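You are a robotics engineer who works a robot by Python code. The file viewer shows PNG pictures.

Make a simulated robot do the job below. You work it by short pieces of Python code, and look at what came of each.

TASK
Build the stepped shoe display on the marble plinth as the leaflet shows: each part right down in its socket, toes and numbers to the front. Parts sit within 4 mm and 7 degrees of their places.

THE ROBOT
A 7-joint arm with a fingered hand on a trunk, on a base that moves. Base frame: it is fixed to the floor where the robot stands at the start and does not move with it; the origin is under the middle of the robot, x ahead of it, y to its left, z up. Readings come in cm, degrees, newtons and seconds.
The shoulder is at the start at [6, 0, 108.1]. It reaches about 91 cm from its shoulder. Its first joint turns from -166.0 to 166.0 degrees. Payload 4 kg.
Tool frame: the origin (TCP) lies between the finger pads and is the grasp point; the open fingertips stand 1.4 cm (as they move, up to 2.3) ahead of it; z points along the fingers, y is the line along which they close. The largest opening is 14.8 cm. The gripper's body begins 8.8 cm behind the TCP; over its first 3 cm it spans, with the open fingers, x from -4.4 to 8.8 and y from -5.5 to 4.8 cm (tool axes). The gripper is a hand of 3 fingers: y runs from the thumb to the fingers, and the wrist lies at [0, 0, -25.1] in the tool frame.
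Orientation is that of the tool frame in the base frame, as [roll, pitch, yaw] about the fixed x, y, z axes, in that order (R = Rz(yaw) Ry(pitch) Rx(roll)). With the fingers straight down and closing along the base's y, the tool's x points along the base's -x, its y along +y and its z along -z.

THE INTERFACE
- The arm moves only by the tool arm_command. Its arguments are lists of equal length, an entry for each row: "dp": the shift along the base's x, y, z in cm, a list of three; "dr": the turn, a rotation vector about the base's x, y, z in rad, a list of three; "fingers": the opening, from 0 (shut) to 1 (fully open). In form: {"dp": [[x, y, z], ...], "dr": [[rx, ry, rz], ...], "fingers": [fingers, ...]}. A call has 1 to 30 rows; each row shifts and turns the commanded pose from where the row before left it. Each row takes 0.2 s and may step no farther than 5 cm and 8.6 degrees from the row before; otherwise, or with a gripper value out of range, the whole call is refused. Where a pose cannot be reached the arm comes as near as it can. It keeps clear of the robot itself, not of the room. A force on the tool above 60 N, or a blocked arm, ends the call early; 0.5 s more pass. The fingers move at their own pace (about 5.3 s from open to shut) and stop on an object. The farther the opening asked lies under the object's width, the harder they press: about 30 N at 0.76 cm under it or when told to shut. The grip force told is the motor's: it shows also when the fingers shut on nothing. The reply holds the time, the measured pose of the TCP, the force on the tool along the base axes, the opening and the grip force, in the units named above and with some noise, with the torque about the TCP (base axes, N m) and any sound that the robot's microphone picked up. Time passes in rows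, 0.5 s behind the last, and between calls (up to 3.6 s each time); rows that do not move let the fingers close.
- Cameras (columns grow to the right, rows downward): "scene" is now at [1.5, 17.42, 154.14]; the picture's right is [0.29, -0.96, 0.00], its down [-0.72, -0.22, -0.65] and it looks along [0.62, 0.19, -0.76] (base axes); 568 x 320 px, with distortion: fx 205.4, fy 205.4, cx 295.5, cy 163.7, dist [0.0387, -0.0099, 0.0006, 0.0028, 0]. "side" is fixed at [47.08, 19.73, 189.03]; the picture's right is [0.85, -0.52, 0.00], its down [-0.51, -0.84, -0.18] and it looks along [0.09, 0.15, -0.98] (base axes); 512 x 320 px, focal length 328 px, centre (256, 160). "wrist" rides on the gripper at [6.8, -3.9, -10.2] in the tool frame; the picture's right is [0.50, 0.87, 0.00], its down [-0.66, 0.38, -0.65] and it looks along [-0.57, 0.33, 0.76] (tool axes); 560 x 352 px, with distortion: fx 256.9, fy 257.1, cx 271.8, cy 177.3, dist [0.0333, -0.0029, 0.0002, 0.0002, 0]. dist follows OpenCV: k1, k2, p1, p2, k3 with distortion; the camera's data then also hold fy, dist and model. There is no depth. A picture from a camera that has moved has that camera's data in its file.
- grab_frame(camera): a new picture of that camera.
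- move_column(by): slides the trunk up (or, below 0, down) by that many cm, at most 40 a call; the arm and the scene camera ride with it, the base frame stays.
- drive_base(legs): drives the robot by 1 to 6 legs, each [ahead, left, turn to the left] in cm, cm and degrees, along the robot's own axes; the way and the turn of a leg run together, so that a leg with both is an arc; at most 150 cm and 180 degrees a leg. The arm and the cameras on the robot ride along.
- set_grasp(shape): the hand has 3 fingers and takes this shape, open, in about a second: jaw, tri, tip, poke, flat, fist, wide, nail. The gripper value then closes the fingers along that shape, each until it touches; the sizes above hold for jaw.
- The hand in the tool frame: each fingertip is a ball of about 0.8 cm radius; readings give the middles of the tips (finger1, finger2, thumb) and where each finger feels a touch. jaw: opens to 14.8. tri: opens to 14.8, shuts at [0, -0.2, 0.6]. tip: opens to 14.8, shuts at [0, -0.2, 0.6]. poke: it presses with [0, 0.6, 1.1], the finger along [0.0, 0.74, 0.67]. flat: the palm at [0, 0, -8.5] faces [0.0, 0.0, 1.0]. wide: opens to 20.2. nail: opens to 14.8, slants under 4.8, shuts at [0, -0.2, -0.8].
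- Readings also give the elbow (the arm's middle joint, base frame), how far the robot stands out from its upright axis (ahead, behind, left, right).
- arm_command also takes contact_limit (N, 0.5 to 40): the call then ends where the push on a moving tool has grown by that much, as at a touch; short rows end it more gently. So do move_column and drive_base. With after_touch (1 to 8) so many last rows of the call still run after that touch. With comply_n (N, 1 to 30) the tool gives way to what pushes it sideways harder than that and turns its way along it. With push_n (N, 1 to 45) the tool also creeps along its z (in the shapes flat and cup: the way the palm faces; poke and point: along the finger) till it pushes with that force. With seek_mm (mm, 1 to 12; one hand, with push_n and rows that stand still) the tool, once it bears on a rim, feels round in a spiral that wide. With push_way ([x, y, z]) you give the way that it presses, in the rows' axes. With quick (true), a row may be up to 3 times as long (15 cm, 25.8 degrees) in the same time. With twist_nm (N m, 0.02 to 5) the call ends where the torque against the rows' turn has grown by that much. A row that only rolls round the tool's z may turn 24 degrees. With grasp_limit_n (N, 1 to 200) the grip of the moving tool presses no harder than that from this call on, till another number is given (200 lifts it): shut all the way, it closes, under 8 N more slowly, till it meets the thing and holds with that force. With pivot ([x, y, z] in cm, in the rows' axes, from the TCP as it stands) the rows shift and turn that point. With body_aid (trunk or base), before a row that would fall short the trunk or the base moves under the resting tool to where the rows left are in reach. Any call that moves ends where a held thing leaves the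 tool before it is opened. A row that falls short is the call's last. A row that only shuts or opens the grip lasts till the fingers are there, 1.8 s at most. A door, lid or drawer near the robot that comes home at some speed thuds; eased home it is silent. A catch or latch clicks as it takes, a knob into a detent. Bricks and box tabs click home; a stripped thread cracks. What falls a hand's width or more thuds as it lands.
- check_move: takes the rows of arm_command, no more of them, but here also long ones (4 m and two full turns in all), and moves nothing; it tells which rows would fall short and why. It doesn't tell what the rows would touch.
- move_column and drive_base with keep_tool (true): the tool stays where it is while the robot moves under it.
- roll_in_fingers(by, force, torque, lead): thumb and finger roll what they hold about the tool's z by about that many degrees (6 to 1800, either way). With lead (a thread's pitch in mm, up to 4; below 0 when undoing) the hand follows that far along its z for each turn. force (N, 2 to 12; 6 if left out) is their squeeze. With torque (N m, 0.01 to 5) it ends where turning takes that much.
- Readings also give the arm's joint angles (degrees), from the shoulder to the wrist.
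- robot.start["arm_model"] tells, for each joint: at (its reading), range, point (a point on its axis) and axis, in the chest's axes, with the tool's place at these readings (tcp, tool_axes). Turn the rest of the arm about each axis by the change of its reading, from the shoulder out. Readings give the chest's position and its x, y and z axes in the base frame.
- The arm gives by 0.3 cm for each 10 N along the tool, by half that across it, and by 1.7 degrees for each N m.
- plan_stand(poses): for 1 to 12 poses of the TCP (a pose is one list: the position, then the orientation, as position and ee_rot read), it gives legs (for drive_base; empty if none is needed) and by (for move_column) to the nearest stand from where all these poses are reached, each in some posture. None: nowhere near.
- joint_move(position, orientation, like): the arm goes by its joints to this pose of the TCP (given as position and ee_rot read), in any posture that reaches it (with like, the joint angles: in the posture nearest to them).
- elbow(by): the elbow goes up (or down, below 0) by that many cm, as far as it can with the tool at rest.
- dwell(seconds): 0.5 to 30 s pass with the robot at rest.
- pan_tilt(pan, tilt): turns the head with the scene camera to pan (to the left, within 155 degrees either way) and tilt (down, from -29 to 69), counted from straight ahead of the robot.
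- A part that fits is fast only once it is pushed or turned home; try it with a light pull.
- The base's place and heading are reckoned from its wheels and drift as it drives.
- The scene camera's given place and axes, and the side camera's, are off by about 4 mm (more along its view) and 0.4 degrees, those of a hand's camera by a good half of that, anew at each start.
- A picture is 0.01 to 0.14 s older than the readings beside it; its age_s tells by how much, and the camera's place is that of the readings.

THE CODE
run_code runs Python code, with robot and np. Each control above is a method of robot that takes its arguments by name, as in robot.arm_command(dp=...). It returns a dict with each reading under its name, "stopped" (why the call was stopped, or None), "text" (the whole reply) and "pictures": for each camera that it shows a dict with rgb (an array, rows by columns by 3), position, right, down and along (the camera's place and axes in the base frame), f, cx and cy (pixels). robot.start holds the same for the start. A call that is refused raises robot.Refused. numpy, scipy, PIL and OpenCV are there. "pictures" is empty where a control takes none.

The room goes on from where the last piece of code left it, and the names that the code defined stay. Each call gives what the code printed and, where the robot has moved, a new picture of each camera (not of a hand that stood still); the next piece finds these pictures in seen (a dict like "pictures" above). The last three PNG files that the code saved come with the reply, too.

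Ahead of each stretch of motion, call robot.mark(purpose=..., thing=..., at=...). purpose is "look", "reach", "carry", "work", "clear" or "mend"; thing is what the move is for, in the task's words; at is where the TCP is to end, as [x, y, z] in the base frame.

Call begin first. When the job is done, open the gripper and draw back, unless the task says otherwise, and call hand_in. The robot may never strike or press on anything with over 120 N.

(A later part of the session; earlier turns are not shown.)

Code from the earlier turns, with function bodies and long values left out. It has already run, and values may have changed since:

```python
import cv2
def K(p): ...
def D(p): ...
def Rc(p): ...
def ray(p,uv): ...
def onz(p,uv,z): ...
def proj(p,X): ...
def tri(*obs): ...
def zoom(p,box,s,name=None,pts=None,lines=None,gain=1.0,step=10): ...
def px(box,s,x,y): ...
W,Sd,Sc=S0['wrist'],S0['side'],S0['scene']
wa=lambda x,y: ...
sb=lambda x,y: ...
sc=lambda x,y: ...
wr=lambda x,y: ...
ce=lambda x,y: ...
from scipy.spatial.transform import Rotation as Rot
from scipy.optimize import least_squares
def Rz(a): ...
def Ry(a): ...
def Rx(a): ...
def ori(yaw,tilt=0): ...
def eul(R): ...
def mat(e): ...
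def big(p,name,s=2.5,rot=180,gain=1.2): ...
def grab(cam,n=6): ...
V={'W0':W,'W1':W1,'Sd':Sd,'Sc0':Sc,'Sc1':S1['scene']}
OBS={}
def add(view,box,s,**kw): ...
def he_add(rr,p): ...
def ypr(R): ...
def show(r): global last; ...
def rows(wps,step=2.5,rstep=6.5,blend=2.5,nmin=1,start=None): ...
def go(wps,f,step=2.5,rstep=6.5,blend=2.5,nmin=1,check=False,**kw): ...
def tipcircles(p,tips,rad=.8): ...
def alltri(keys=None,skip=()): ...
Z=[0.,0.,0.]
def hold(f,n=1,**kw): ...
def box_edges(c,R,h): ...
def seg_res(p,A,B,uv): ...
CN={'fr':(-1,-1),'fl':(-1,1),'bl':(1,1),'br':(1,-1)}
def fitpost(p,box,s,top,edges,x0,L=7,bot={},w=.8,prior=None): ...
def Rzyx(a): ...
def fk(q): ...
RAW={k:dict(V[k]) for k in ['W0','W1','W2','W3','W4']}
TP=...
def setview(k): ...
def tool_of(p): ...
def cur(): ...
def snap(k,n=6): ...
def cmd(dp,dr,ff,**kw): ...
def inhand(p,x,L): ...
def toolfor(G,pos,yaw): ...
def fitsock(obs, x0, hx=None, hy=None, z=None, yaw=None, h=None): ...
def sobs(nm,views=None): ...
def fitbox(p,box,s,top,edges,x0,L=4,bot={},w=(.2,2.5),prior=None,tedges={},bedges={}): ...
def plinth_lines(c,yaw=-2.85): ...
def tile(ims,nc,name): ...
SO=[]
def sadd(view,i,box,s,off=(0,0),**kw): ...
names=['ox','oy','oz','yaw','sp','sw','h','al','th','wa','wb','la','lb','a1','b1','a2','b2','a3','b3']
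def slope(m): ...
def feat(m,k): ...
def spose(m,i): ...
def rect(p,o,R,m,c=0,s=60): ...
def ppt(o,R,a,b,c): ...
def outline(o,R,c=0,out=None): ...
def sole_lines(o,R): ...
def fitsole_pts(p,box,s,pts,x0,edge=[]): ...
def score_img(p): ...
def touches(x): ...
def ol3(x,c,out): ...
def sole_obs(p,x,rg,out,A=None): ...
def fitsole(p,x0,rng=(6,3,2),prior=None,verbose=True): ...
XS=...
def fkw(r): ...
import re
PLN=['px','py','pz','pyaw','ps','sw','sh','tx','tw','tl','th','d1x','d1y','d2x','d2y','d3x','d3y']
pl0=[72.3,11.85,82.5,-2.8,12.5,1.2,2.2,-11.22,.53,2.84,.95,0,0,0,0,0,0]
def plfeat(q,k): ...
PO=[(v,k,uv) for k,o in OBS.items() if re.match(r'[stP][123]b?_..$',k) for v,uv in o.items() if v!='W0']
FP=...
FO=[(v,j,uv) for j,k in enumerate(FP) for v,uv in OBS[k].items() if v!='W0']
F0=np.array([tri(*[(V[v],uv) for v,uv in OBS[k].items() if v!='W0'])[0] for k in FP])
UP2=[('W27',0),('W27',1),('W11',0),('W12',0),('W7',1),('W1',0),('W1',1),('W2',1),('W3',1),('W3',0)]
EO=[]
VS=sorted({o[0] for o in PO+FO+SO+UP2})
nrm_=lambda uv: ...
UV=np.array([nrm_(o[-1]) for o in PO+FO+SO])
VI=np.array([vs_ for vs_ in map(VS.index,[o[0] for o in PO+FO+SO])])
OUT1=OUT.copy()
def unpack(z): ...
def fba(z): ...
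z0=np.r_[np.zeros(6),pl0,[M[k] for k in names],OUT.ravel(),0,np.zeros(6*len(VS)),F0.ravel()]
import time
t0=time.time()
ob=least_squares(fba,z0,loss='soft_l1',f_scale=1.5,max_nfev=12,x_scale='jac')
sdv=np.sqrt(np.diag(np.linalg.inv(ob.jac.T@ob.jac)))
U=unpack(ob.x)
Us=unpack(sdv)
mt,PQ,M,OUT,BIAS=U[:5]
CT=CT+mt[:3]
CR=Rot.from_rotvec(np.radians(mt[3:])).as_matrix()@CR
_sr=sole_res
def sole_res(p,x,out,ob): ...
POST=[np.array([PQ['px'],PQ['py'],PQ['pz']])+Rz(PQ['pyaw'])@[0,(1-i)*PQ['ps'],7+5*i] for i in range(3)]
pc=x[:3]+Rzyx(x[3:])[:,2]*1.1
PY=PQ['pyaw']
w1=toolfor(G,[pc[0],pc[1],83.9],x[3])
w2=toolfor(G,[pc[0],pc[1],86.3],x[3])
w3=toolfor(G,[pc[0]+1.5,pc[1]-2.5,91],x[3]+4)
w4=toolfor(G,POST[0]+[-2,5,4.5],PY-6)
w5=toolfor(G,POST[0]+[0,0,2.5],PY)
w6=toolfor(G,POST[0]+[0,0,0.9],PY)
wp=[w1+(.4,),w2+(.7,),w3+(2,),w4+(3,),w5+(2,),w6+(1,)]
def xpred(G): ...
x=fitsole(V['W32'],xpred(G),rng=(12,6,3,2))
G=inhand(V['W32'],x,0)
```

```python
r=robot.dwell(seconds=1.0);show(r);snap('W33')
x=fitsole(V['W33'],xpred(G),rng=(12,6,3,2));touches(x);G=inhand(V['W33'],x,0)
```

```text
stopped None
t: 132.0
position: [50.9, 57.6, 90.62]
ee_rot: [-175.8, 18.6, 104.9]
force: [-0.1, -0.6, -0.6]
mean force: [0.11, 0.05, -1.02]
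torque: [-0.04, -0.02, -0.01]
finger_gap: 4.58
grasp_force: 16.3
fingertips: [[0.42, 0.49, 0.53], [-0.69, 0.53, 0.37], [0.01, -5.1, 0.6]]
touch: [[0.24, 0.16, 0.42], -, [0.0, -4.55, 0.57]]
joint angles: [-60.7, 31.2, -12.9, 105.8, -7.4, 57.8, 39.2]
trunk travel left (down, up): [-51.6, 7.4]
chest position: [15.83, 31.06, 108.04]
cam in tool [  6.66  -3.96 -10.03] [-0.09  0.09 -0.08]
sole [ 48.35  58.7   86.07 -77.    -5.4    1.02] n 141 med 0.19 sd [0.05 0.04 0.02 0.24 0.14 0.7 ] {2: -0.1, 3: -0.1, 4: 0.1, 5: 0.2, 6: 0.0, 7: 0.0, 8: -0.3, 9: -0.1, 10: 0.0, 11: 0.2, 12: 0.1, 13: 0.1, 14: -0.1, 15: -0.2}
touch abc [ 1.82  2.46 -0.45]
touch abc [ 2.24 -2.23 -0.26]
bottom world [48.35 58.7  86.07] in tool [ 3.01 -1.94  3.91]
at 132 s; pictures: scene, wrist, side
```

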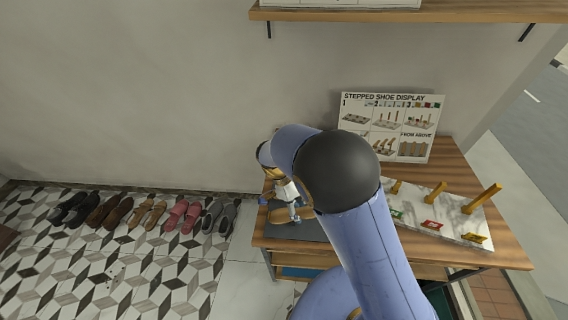

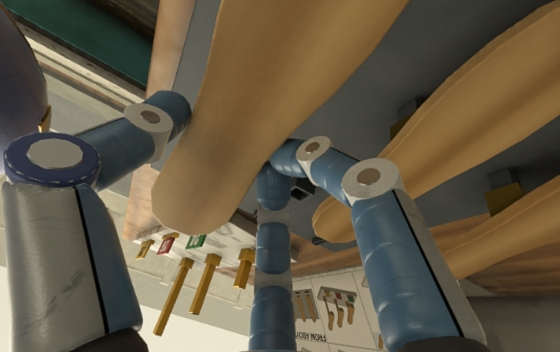

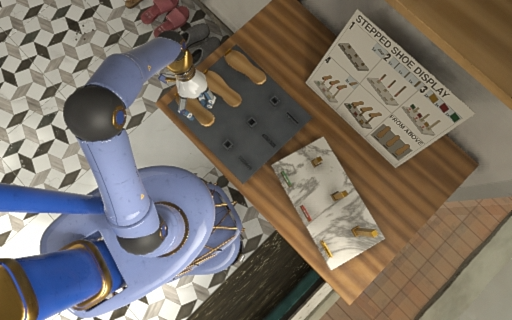

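```python
w3=toolfor(G,[x[0]+1.2,x[1]-2,91],x[3]+3)
w4=toolfor(G,POST[0]+[-2,5,4.5],PY-6);w5=toolfor(G,POST[0]+[0,0,2.5],PY);w6=toolfor(G,POST[0]+[0,0,0.9],PY)
robot.mark(purpose='carry',thing='front sole',at=w6[0].tolist())
r=go([w3+(1.8,),w4+(2.5,),w5+(1.8,),w6+(.8,)],0,rstep=5.5,blend=3)
snap('W34')
print(xpred(G));x=fitsole(V['W34'],xpred(G),rng=(8,4,3,2));touches(x);G=inhand(V['W34'],x,0)
def plinth_lines2():
    L=[];R=Rz(PY);c=np.array([PQ['px'],PQ['py'],PQ['pz']])
    for i in range(3):
        y=(1-i)*PQ['ps'];h=7+5*i
        L+=box_edges(c+R@[0,y,PQ['sh']/2],R,[1.2,1.2,PQ['sh']/2])+box_edges(c+R@[0,y,h/2],R,[.8,.8,h/2])
    return L+box_edges(c+R@[-3,0,-1],R,[10,19,1])
def vis(p,L): return [l for l in L if all((np.array(q)-p['position'])@p['along']>3 for q in l)]
zoom(V['W34'],(0,0,560,352),3,'a.png',lines=sole_lines(x[:3],Rzyx(x[3:]))+vis(V['W34'],plinth_lines2()))
V['Sc4']=grab('scene',10);zoom(V['Sc4'],(360,140,450,230),10,'b.png',gain=1.3)
```

```text
stopped None
t: 137.2
position: [75.19, 26.39, 94.87]
ee_rot: [-174.8, 13.4, 179.1]
force: [-0.8, 0.0, -1.7]
torque: [0.05, -0.03, -0.03]
finger_gap: 4.56
grasp_force: 16.0
fingertips: [[0.54, 0.56, 0.49], [-0.64, 0.55, 0.25], [0.01, -5.1, 0.6]]
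touch: [[0.29, 0.24, 0.53], [-0.29, 0.2, 0.32], [0.01, -4.65, 0.62]]
joint angles: [0.2, 29.3, -3.0, 97.9, -5.2, 39.4, -87.7]
joints allow a turn about the tool's z of: [310.0, -120.0]
trunk travel left (down, up): [-51.6, 7.4]
chest position: [15.85, 31.04, 108.04]
tool [75.08 26.4  94.75] [ -0.89 -13.4   -5.21] asked [74.98 26.57 94.72]
cam in tool [  6.76  -3.98 -10.12] [-0.01 -0.16 -0.02]
[72.98 24.14 90.44 -2.93 -0.32 -0.19]
sole [72.98 24.13 90.55 -2.47 -0.85 -0.34] n 118 med 0.27 sd [0.05 0.04 0.03 0.25 0.2  0.75] {2: 0.4, 3: -0.0, 4: -0.3, 5: 1.6, 6: -0.0, 7: -0.2, 8: 0.3, 9: -0.1, 10: -0.1, 11: 0.4, 12: -0.1, 13: -0.2, 14: 1.6, 15: 1.4}
touch abc [ 1.78  2.52 -0.69]
touch abc [ 2.37  2.51 -0.54]
touch abc [ 2.21 -2.35 -0.44]
bottom world [72.98 24.13 90.55] in tool [ 2.99 -1.96  3.8 ]
at 137 s; pictures: scene, wrist, side, a.png, b.png
```

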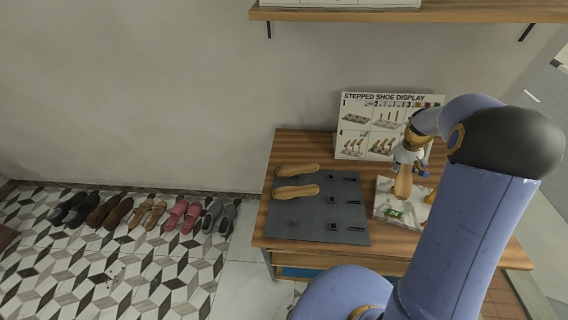

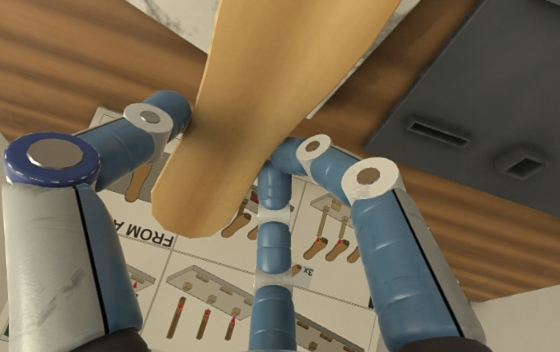

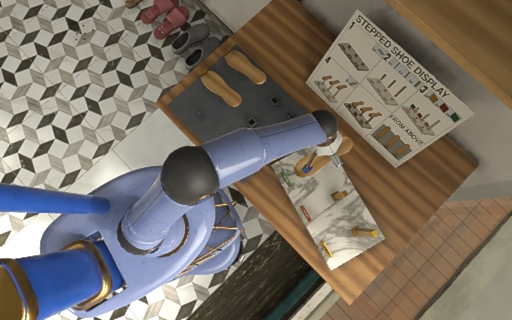

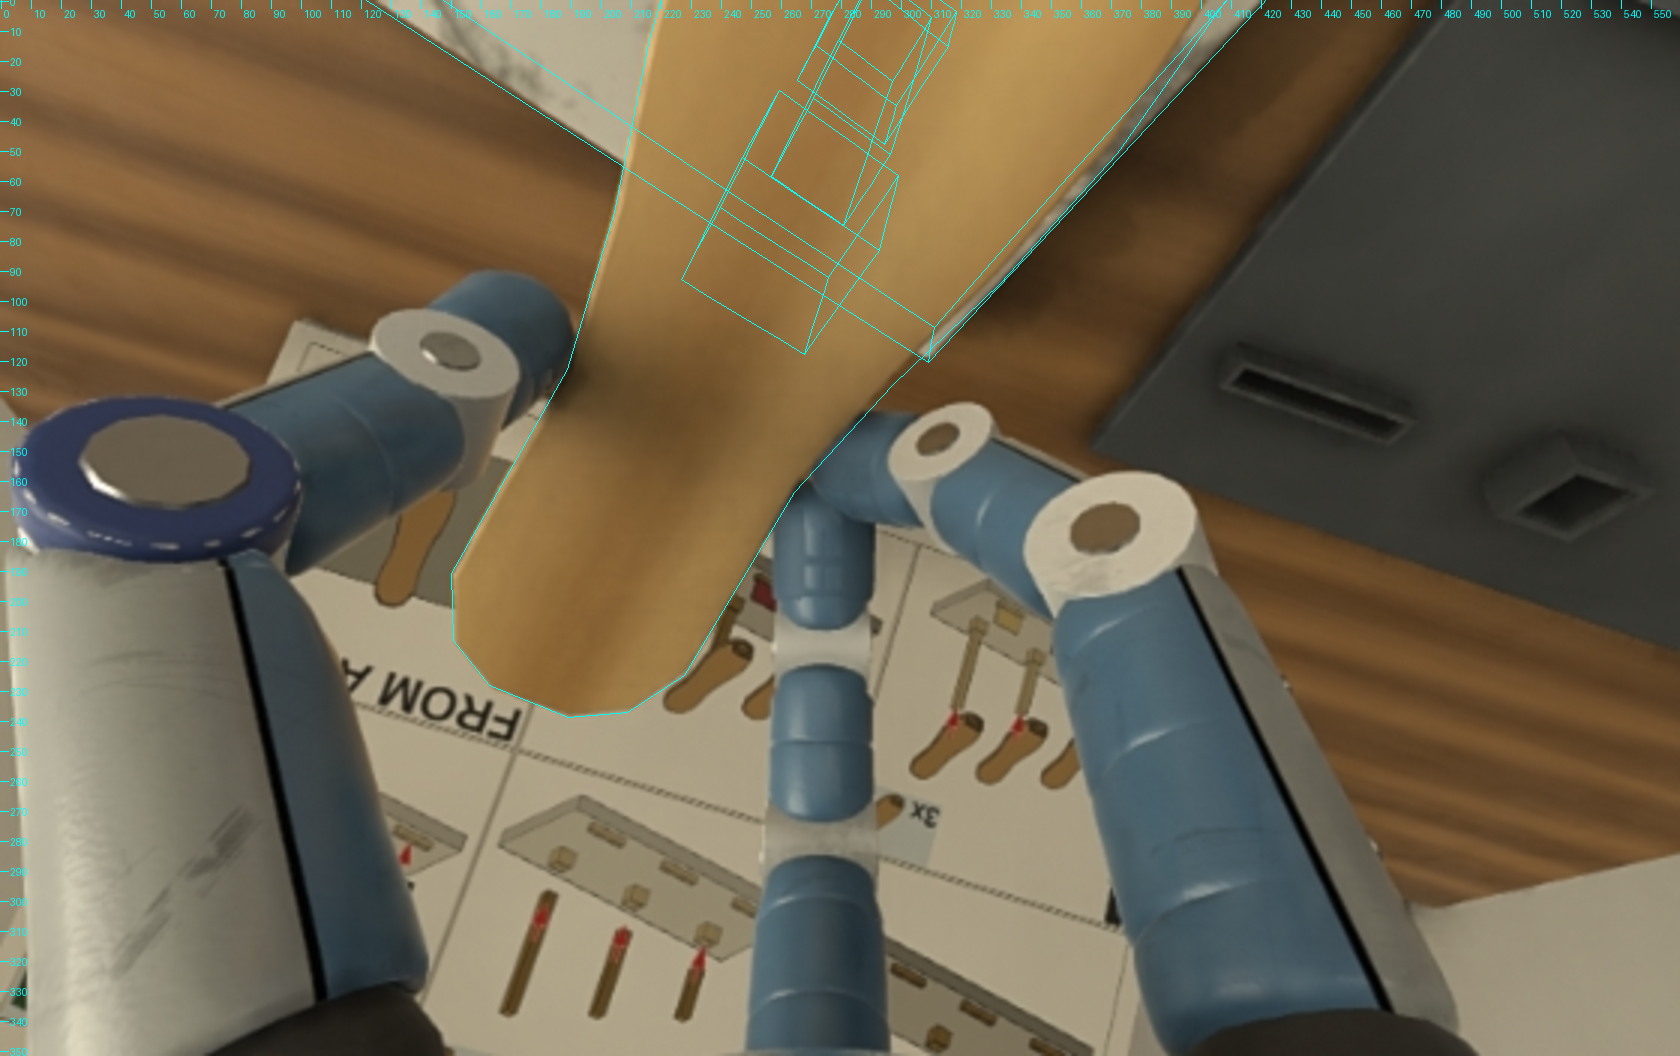

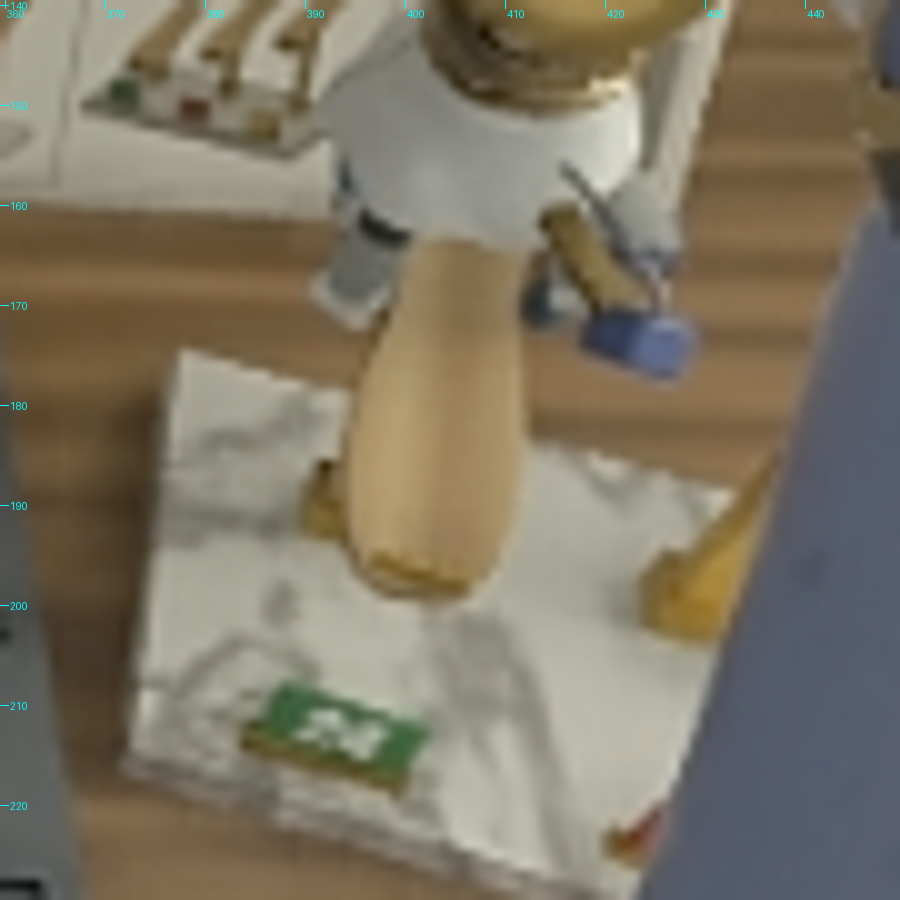

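```python
G=((G[0]+np.array([3.01,-1.94,3.88]))/2,G[1])
PT=POST[0]+[0,.05,0]
wa_=toolfor(G,PT+[0,0,.45],PY);wb_=toolfor(G,PT+[0,0,-.65],PY)
robot.mark(purpose='carry',thing='front sole',at=toolfor(G,PT+[0,0,-2.2],PY)[0].tolist())
r=go([wa_+(.2,),wb_+(.22,)],0,blend=1,contact_limit=2.5)
snap('W35')
print(xpred(G));x=fitsole(V['W35'],xpred(G),rng=(8,4,3,2));inhand(V['W35'],x,0)
zoom(V['W35'],(130,0,460,270),3,'a.png',lines=sole_lines(x[:3],Rzyx(x[3:])))
```

```text
stopped None
t: 139.3
position: [75.06, 26.64, 93.03]
ee_rot: [-175.0, 12.4, 179.3]
force: [0.3, -0.2, -1.3]
torque: [0.05, 0.01, 0.03]
finger_gap: 4.57
grasp_force: 15.7
fingertips: [[0.54, 0.56, 0.49], [-0.57, 0.44, 0.3], [0.03, -5.22, 0.55]]
touch: [[0.32, 0.17, 0.51], [-0.3, 0.08, 0.3], [-0.01, -4.67, 0.53]]
joint angles: [0.3, 31.2, -2.7, 98.0, -5.1, 38.4, -87.6]
joints allow a turn about the tool's z of: [310.0, -120.0]
trunk travel left (down, up): [-51.6, 7.4]
chest position: [15.84, 31.05, 108.04]
tool [74.98 26.63 93.01] [ -0.85 -12.41  -4.94] asked [75.05 26.6  93.09]
cam in tool [  6.78  -4.01 -10.14] [-0.03 -0.08 -0.01]
[72.8  24.38 88.79 -2.38  0.14 -0.1 ]
sole [72.98 24.26 88.53 -2.58 -2.91 -1.26] n 138 med 0.34 sd [0.06 0.05 0.03 0.31 0.19 0.95] {2: 0.1, 3: 0.2, 4: -0.7, 5: 0.2, 6: -0.0, 7: -0.3, 8: 0.3, 9: 0.0, 10: -0.2, 11: -0.0, 12: 0.0, 13: -1.1, 14: 0.1}
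bottom world [72.98 24.26 88.53] in tool [ 2.88 -2.04  4.14]
at 139 s; pictures: scene, wrist, side, a.png
```

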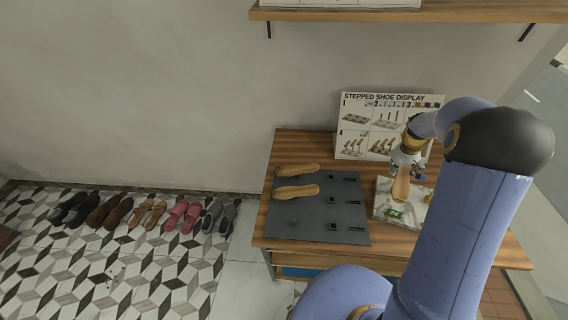

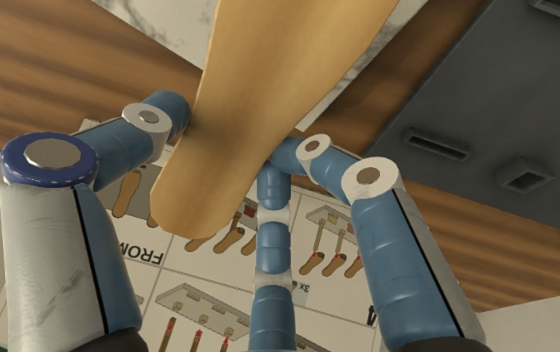

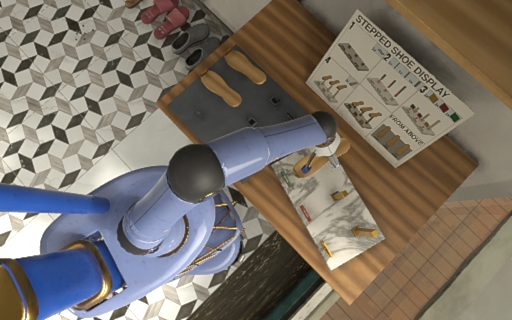

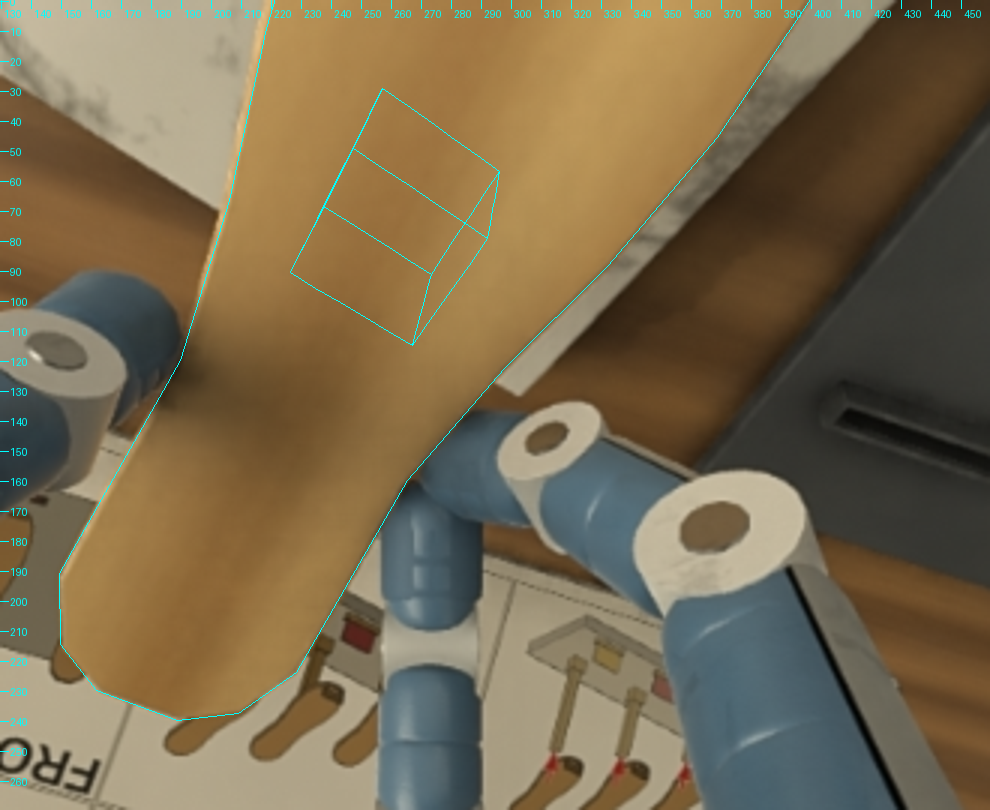

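```python
p0,Ra=cur()
r=go([(p0+[.1,-.05,-.5],None,.25),(p0+[.1,-.05,-2.3],None,.2)],0,blend=1,contact_limit=3)
snap('W36')
print(xpred(G));x=fitsole(V['W36'],xpred(G),rng=(14,8,4,3,2));inhand(V['W36'],x,0)
zoom(V['W36'],(130,0,460,270),3,'a.png',lines=sole_lines(x[:3],Rzyx(x[3:])))
```

```text
stopped stopped in row 8: the force on the tool changed by as much as was asked; the commanded pose now lies on the row's line, as far along as the tool got
t: 141.3
position: [75.21, 26.71, 92.1]
ee_rot: [-175.1, 12.3, 179.3]
force: [0.5, 0.5, 0.4]
torque: [0.06, -0.01, 0.0]
finger_gap: 4.58
grasp_force: 15.9
fingertips: [[0.54, 0.56, 0.49], [-0.57, 0.44, 0.3], [0.03, -5.22, 0.55]]
touch: [[0.33, 0.03, 0.54], [-0.35, 0.09, 0.28], [0.01, -4.77, 0.48]]
joint angles: [-1.0, 32.4, -4.3, 98.0, -3.7, 37.3, -88.5]
joints allow a turn about the tool's z of: [310.0, -120.0]
trunk travel left (down, up): [-51.7, 7.3]
chest position: [15.83, 31.05, 108.09]
stopped in row 8: the force on the tool changed by as much as was asked; the commanded pose now lies on the row's line, as far along as the tool got
tool [75.12 26.72 92.02] [ -0.84 -12.31  -4.91] asked [75.08 26.58 90.71]
cam in tool [  6.64  -4.01 -10.12] [ 0.03 -0.05 -0.07]
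[72.94 24.48 87.81 -2.36  0.25 -0.07]
sole [72.82 24.38 87.74 -3.3   0.59 -1.46] n 141 med 0.34 sd [0.08 0.05 0.03 0.25 0.18 0.91] {2: 0.3, 3: 0.7, 4: -0.5, 5: 0.3, 6: -0.0, 7: -0.1, 8: 0.1, 9: -0.0, 10: -0.2, 11: 0.1, 12: -0.0, 13: -0.9, 14: 0.1}
bottom world [72.82 24.38 87.74] in tool [ 3.13 -2.05  3.89]
at 141 s; pictures: scene, wrist, side, a.png
```

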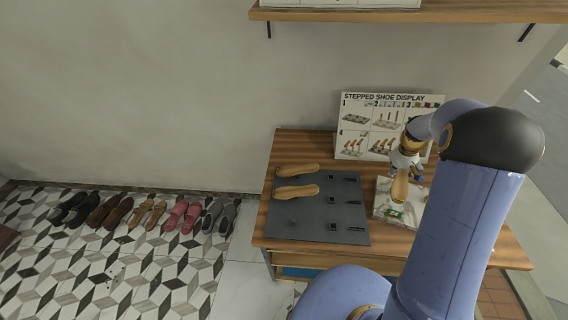

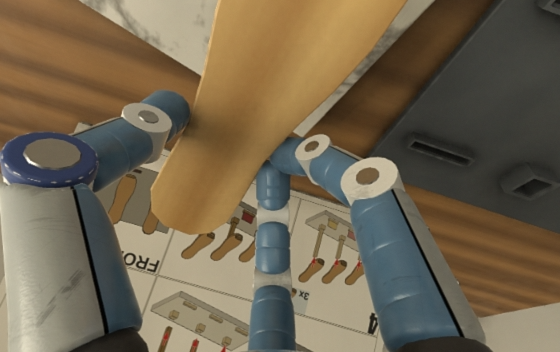

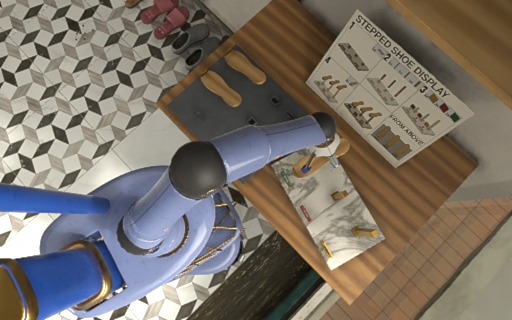

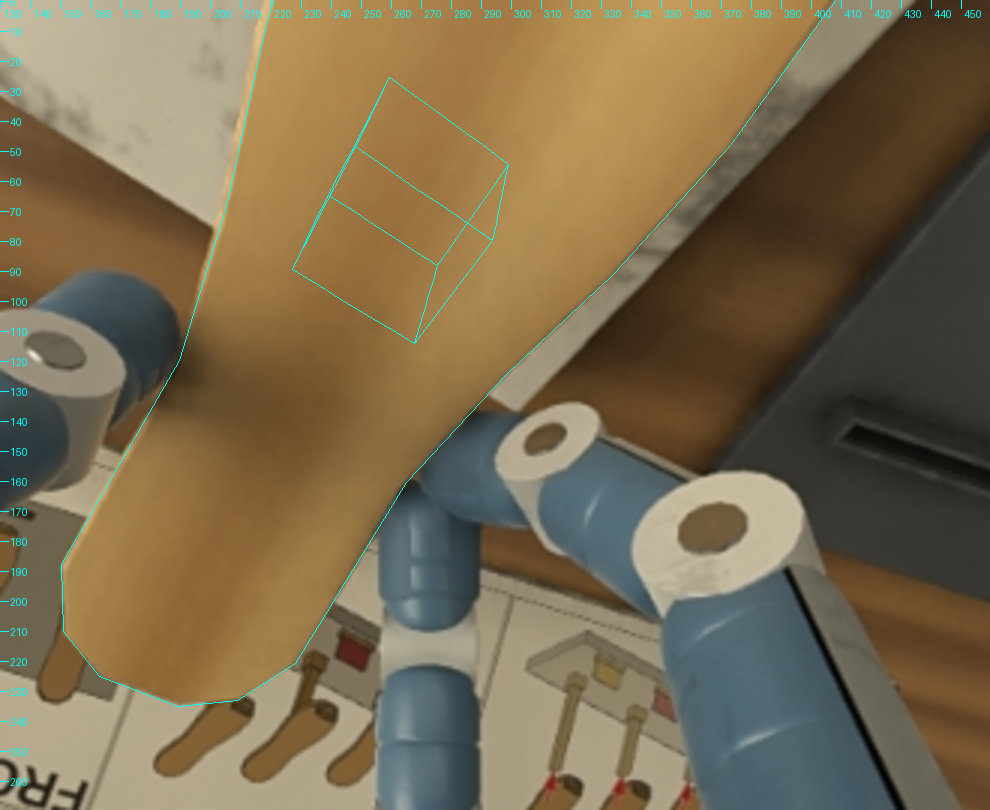

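```python
p0,Ra=cur()
robot.mark(purpose='clear',thing='front sole',at=p0.tolist())
r=hold(0.68,1)
snap('W37')
x=fitsole(V['W37'],x,rng=(14,8,4,3,2));print('depth',POST[0][2]-x[2])
zoom(V['W37'],(130,0,460,270),4,'a.png',lines=sole_lines(x[:3],Rzyx(x[3:])))
V['Sc5']=grab('scene',12);V['Sd5']=grab('side',12)
o=spose(M,0)[0]
tile([zoom(V['Sc5'],(280,205,345,240),16,gain=2),zoom(V['Sc5'],(280,205,345,240),16,gain=2,lines=box_edges([o[0],o[1],82.88],Rz(12.3),[.75,.75,1.83])+box_edges([51.55,44.9,81.95],Rz(12.3),[1.25,1.25,.9]))],1,'b.png')
```

```text
stopped None
t: 144.2
position: [75.1, 26.59, 91.98]
ee_rot: [-175.0, 12.4, 179.3]
force: [-0.3, -0.3, 1.2]
mean force: [0.12, 0.19, -0.13]
torque: [-0.01, 0.01, 0.01]
finger_gap: 10.18
grasp_force: 0.0
fingertips: [[5.03, 2.95, 0.6], [-5.02, 2.89, 0.56], [0.0, -5.81, 0.54]]
joint angles: [-0.9, 32.3, -4.3, 98.2, -3.8, 37.1, -88.6]
joints allow a turn about the tool's z of: [310.0, -120.0]
trunk travel left (down, up): [-51.7, 7.3]
chest position: [15.83, 31.05, 108.09]
tool [75.08 26.61 92.02] [ -0.75 -12.39  -4.99] asked [75.12 26.72 92.02]
cam in tool [  6.66  -3.95 -10.24] [-0.03 -0.08 -0.07]
sole [72.68 24.44 87.28 -3.07 -1.39  0.63] n 135 med 0.33 sd [0.06 0.05 0.03 0.25 0.21 0.83] {2: 0.3, 3: 0.4, 4: -1.0, 5: -0.2, 6: 0.3, 7: -0.1, 8: 0.2, 9: 0.0, 10: -0.0, 11: 0.0, 12: -0.1, 13: -0.8, 14: 0.1}
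depth 2.2334391177720505
at 144 s; pictures: scene, wrist, side, a.png, b.png
```

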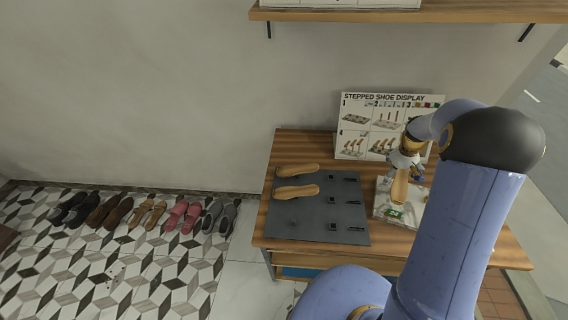

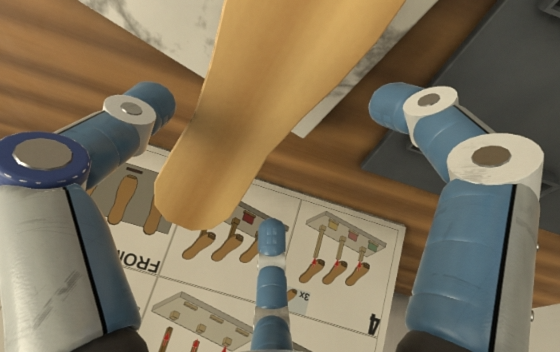

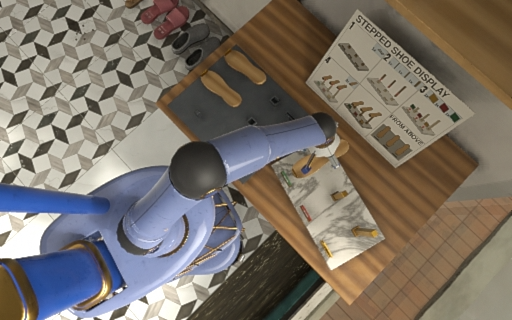

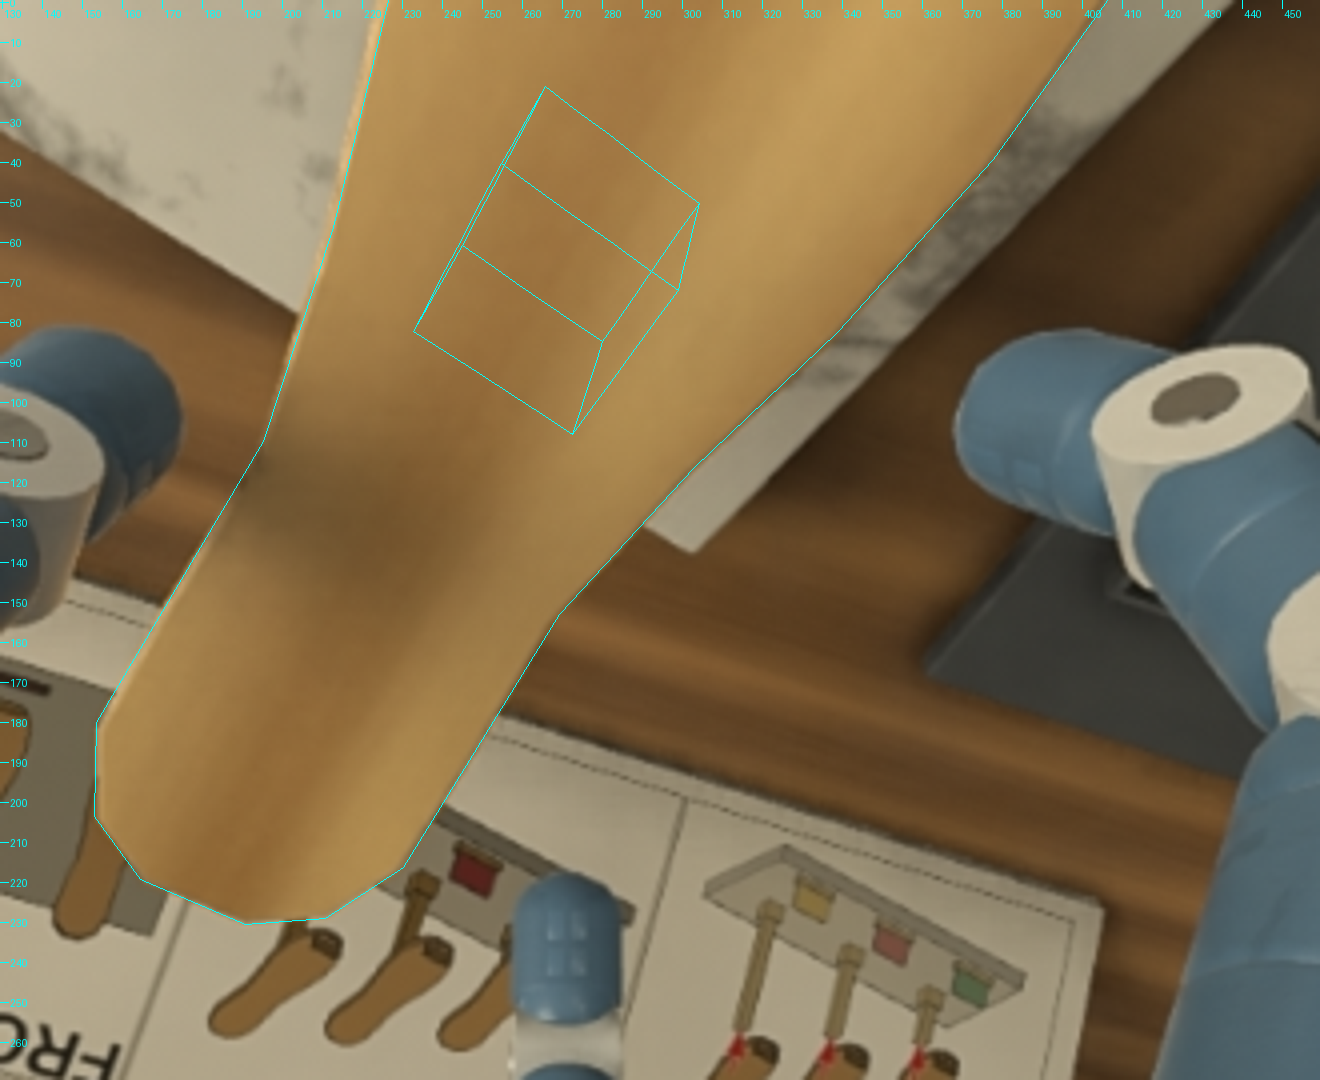

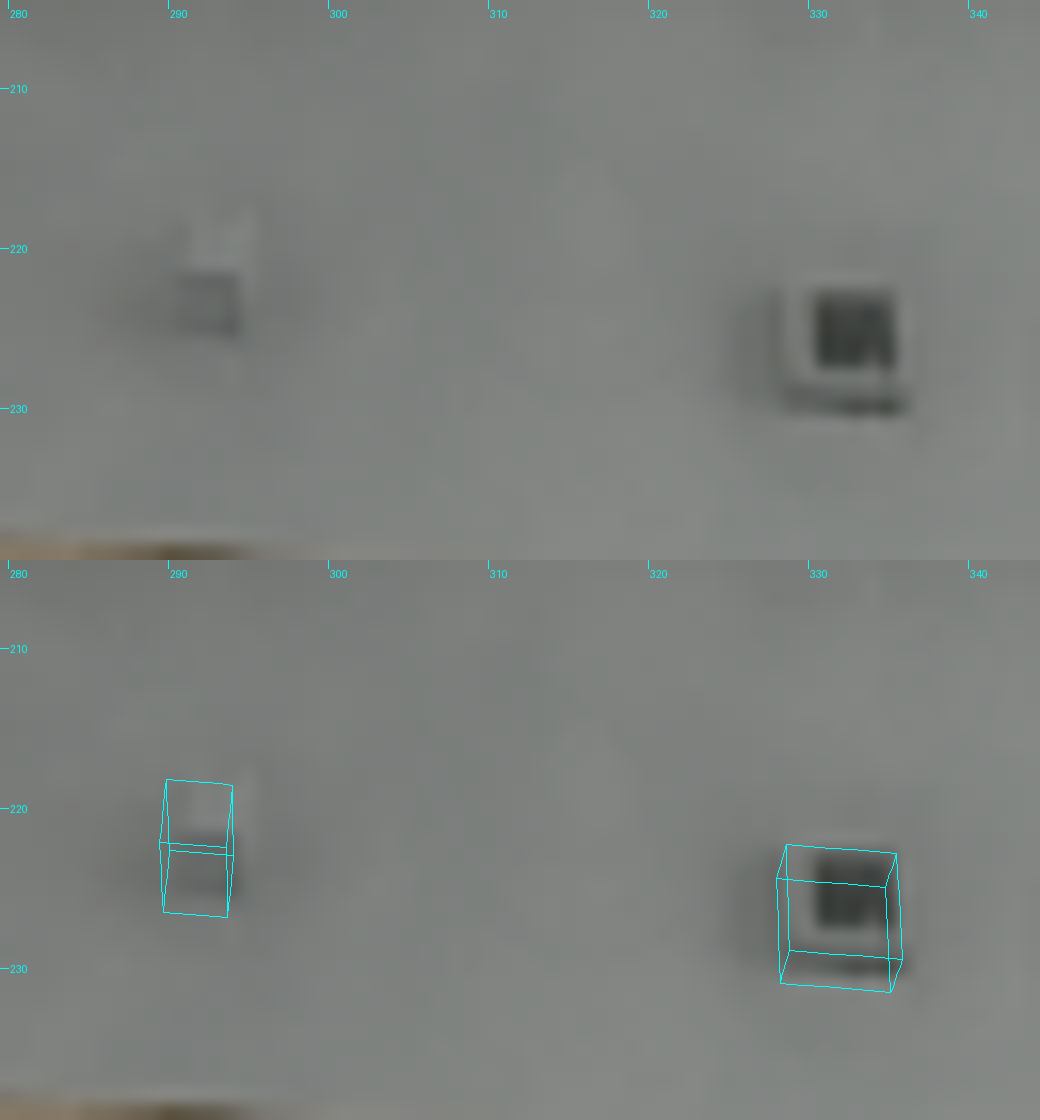

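```python
p0,Ra=cur();nz=(Rz(PY)@slope(M))[:,2]
o,R=spose(M,1);o=o+[-.18,.03,0];Rg=ori(M['yaw']-90,18)
ph=ppt(o,R,0,2.33,3.5)
robot.mark(purpose='clear',thing='front sole',at=(p0+nz*5).tolist())
dp,dr=rows([(p0+nz*3.5,None,1.3),(p0+nz*7+[-1,3,0],ori(-6,15),2.4),(ppt(o,R,2,2.33,8),Rg),(ph,None,1.6)],step=3.2)
robot.arm_command(dp=dp[:5],dr=dr[:5],fingers=[.72]*5)
robot.mark(purpose='reach',thing='middle sole',at=ph.tolist())
r=cmd(dp[5:],dr[5:],[.72]*(len(dp)-5))
snap('W38');x=fitsole(V['W38'],np.r_[o,M['yaw']-90,0,0],rng=(8,4,2,2))
zoom(V['W38'],(0,0,560,352),3,'a.png',lines=sole_lines(x[:3],Rzyx(x[3:])),gain=1.3)
```

```text
stopped None
t: 149.4
position: [61.14, 63.15, 89.92]
ee_rot: [-179.8, 18.0, 102.2]
force: [-0.3, 0.3, 0.5]
torque: [-0.04, -0.01, -0.01]
finger_gap: 10.42
grasp_force: 0.0
fingertips: [[5.31, 2.98, 0.58], [-5.26, 3.12, 0.65], [0.01, -6.05, 0.6]]
joint angles: [-56.3, 45.7, -15.2, 80.5, -4.7, 64.7, 34.5]
joints allow a turn about the tool's z of: [180.0, -230.0]
trunk travel left (down, up): [-51.7, 7.3]
chest position: [15.85, 31.02, 108.21]
tool [61.1  63.18 89.86] [-77.67 -17.94  -0.12] asked [63.11 61.72 85.13]
cam in tool [  6.69  -3.92 -10.12] [0.05 0.11 0.01]
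sole [ 59.08  61.48  82.86 -77.38   0.16   0.93] n 161 med 0.09 sd [0.04 0.03 0.02 0.22 0.14 0.65] {1: -0.1, 2: -0.0, 3: -0.0, 4: 0.1, 5: 0.1, 6: 0.0, 7: -0.1, 8: -0.0, 9: -0.1, 10: -0.1, 11: 0.2, 12: -0.0, 13: 0.1, 14: 0.0, 15: -0.1}
at 149 s; pictures: scene, wrist, side, a.png
```

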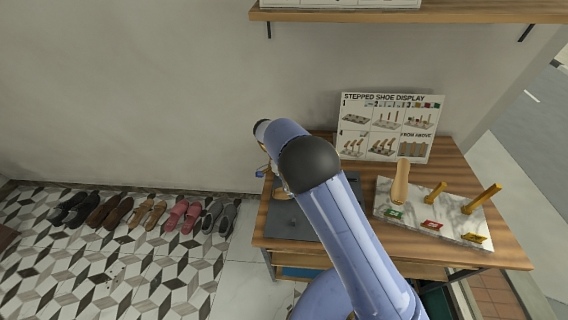

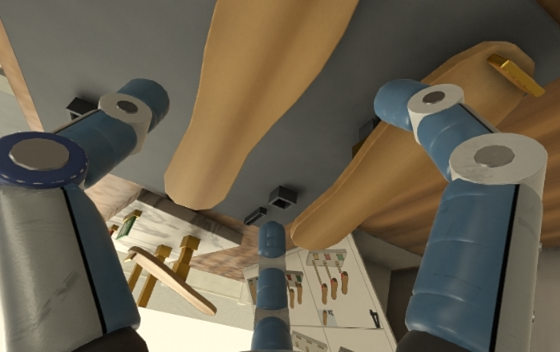

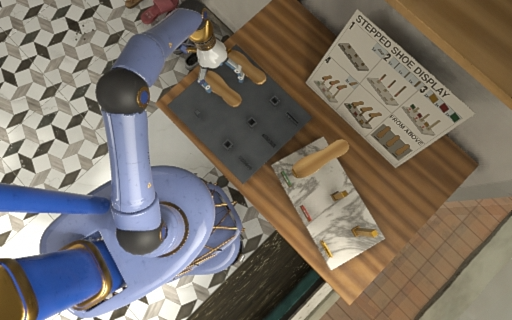

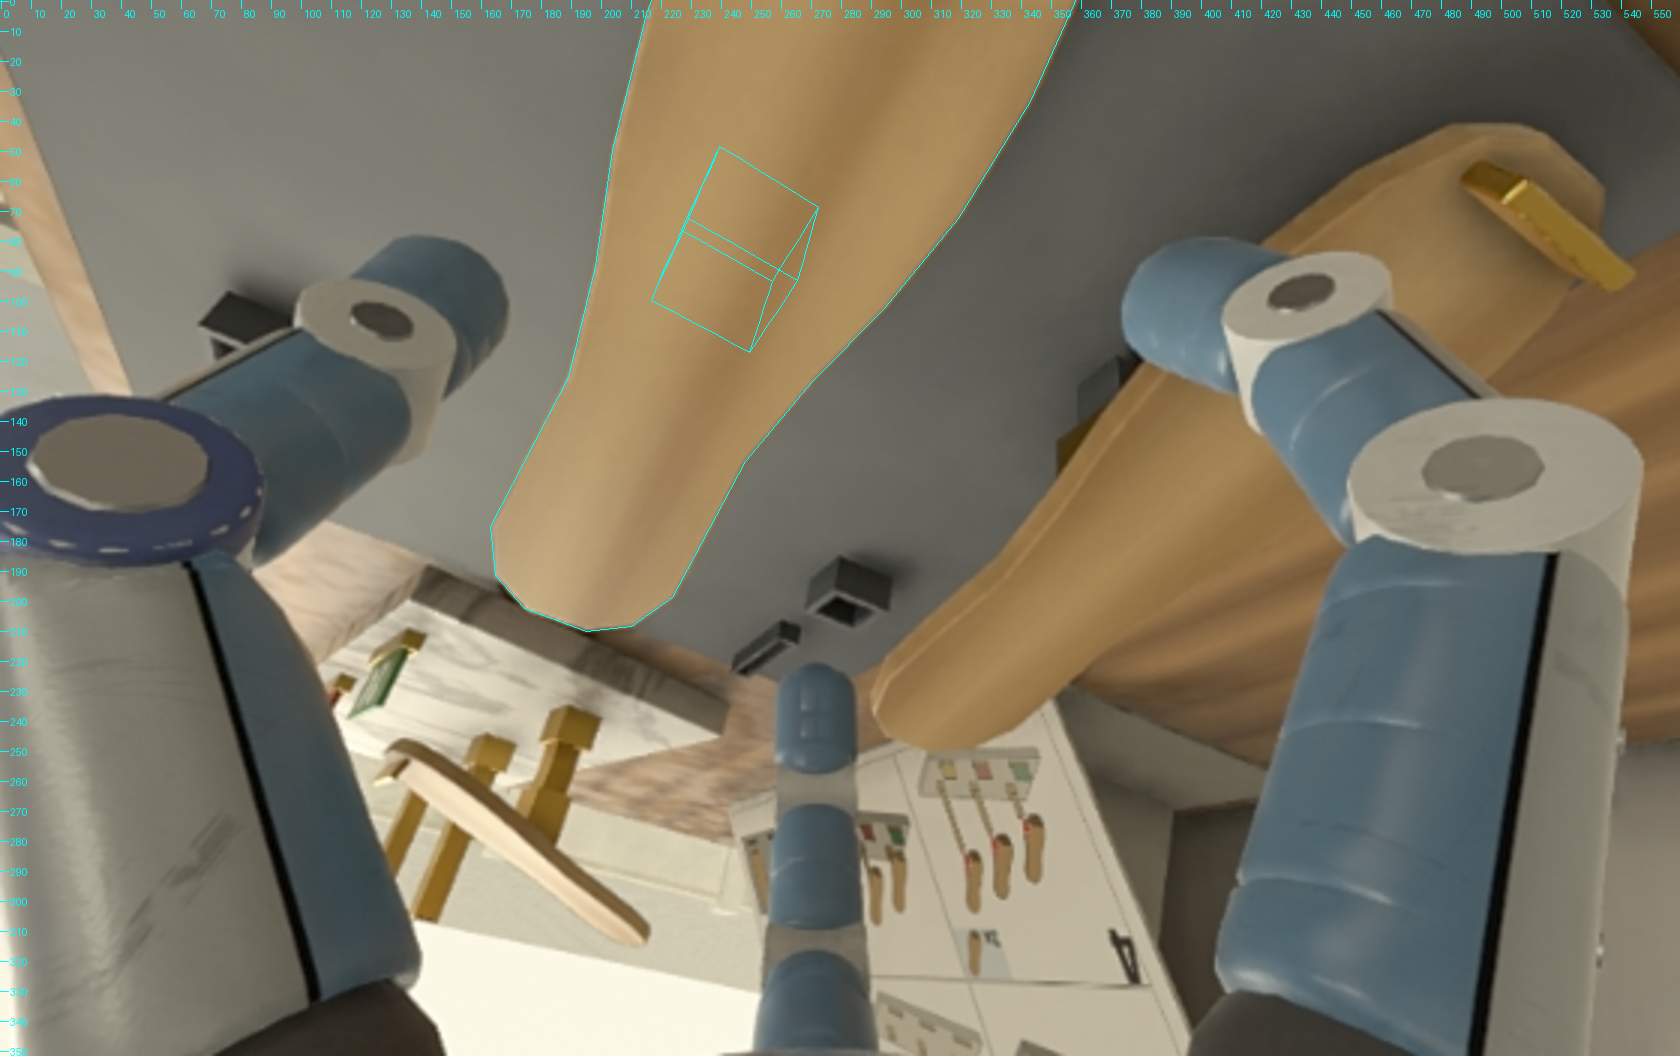

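```python
tile([zoom(V['W38'],(120,225,225,325),8,gain=1.2),zoom(V['W38'],(120,225,225,325),8,gain=1.2,lines=sole_lines(POST[0]-[0,0,2.1],Rz(PY))+plinth_lines2()[:12])],2,'b.png')
c0=ppt(x[:3],Rzyx(x[3:]),0,0,0.05);Rg=ori(x[3],18);tgt=c0+Rz(x[3])@[0,2.3,0]
robot.mark(purpose='reach',thing='middle sole',at=tgt.tolist())
dp,dr=rows([(tgt,Rg)],step=1.0)
r=cmd(dp+[Z],dr+[Z],[0.68]*len(dp)+[0],grasp_limit_n=5)
ft=np.array(r['fingertips'])
if max(abs(ft[:2,0]))<1.3 and r['grasp_force']>3: r=hold(0,2,grasp_limit_n=16)
snap('W39');x=fitsole(V['W39'],x,rng=(12,6,3,2));touches(x)
zoom(V['W39'],(130,0,460,270),3,'a.png',lines=sole_lines(x[:3],Rzyx(x[3:])))
```

```text
stopped None
t: 154.9
position: [61.3, 61.95, 86.65]
ee_rot: [179.7, 18.0, 102.7]
force: [0.7, 0.4, -0.2]
torque: [0.01, -0.02, 0.03]
finger_gap: 4.52
grasp_force: 5.0
fingertips: [[0.45, 0.36, 0.62], [-0.67, 0.44, 0.58], [-0.01, -5.5, 0.57]]
touch: [-, -, [0.07, -4.92, 0.57]]
joint angles: [-55.7, 47.4, -15.1, 84.0, -5.1, 59.0, 34.5]
joints allow a turn about the tool's z of: [180.0, -240.0]
trunk travel left (down, up): [-51.7, 7.3]
chest position: [15.85, 31.01, 108.21]
tool [61.28 62.   86.6 ] [-77.3  -17.97   0.33] asked [61.27 61.98 86.6 ]
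stopped None
t: 155.6
position: [61.25, 61.94, 86.63]
ee_rot: [179.7, 18.0, 102.7]
force: [0.9, -0.5, -0.7]
mean force: [-0.09, 0.13, 0.46]
torque: [0.01, -0.02, -0.01]
finger_gap: 4.35
grasp_force: 16.0
fingertips: [[0.4, 0.4, 0.58], [-0.67, 0.46, 0.58], [0.06, -5.29, 0.56]]
touch: [-, -, [-0.07, -4.81, 0.54]]
joint angles: [-55.7, 47.4, -15.1, 84.1, -5.1, 59.0, 34.5]
joints allow a turn about the tool's z of: [180.0, -240.0]
trunk travel left (down, up): [-51.7, 7.3]
chest position: [15.84, 31.01, 108.21]
tool [61.23 61.94 86.56] [-77.29 -18.03   0.24] asked [61.28 62.   86.6 ]
cam in tool [  6.76  -3.89 -10.29] [-0.03 -0.03 -0.14]
sole [ 59.03  61.35  82.83 -75.57  -2.32   3.64] n 156 med 0.2 sd [0.03 0.04 0.01 0.2  0.13 0.57] {1: -0.3, 2: -0.1, 3: 0.1, 4: 0.7, 5: 0.1, 6: 0.2, 7: -0.1, 8: -0.2, 9: -0.2, 10: 0.1, 11: -0.0, 12: 0.2, 13: 0.1, 14: 0.4, 15: -0.2}
touch abc [ 0.09 -2.33 -0.37]
at 156 s; pictures: scene, wrist, side, b.png, a.png
```

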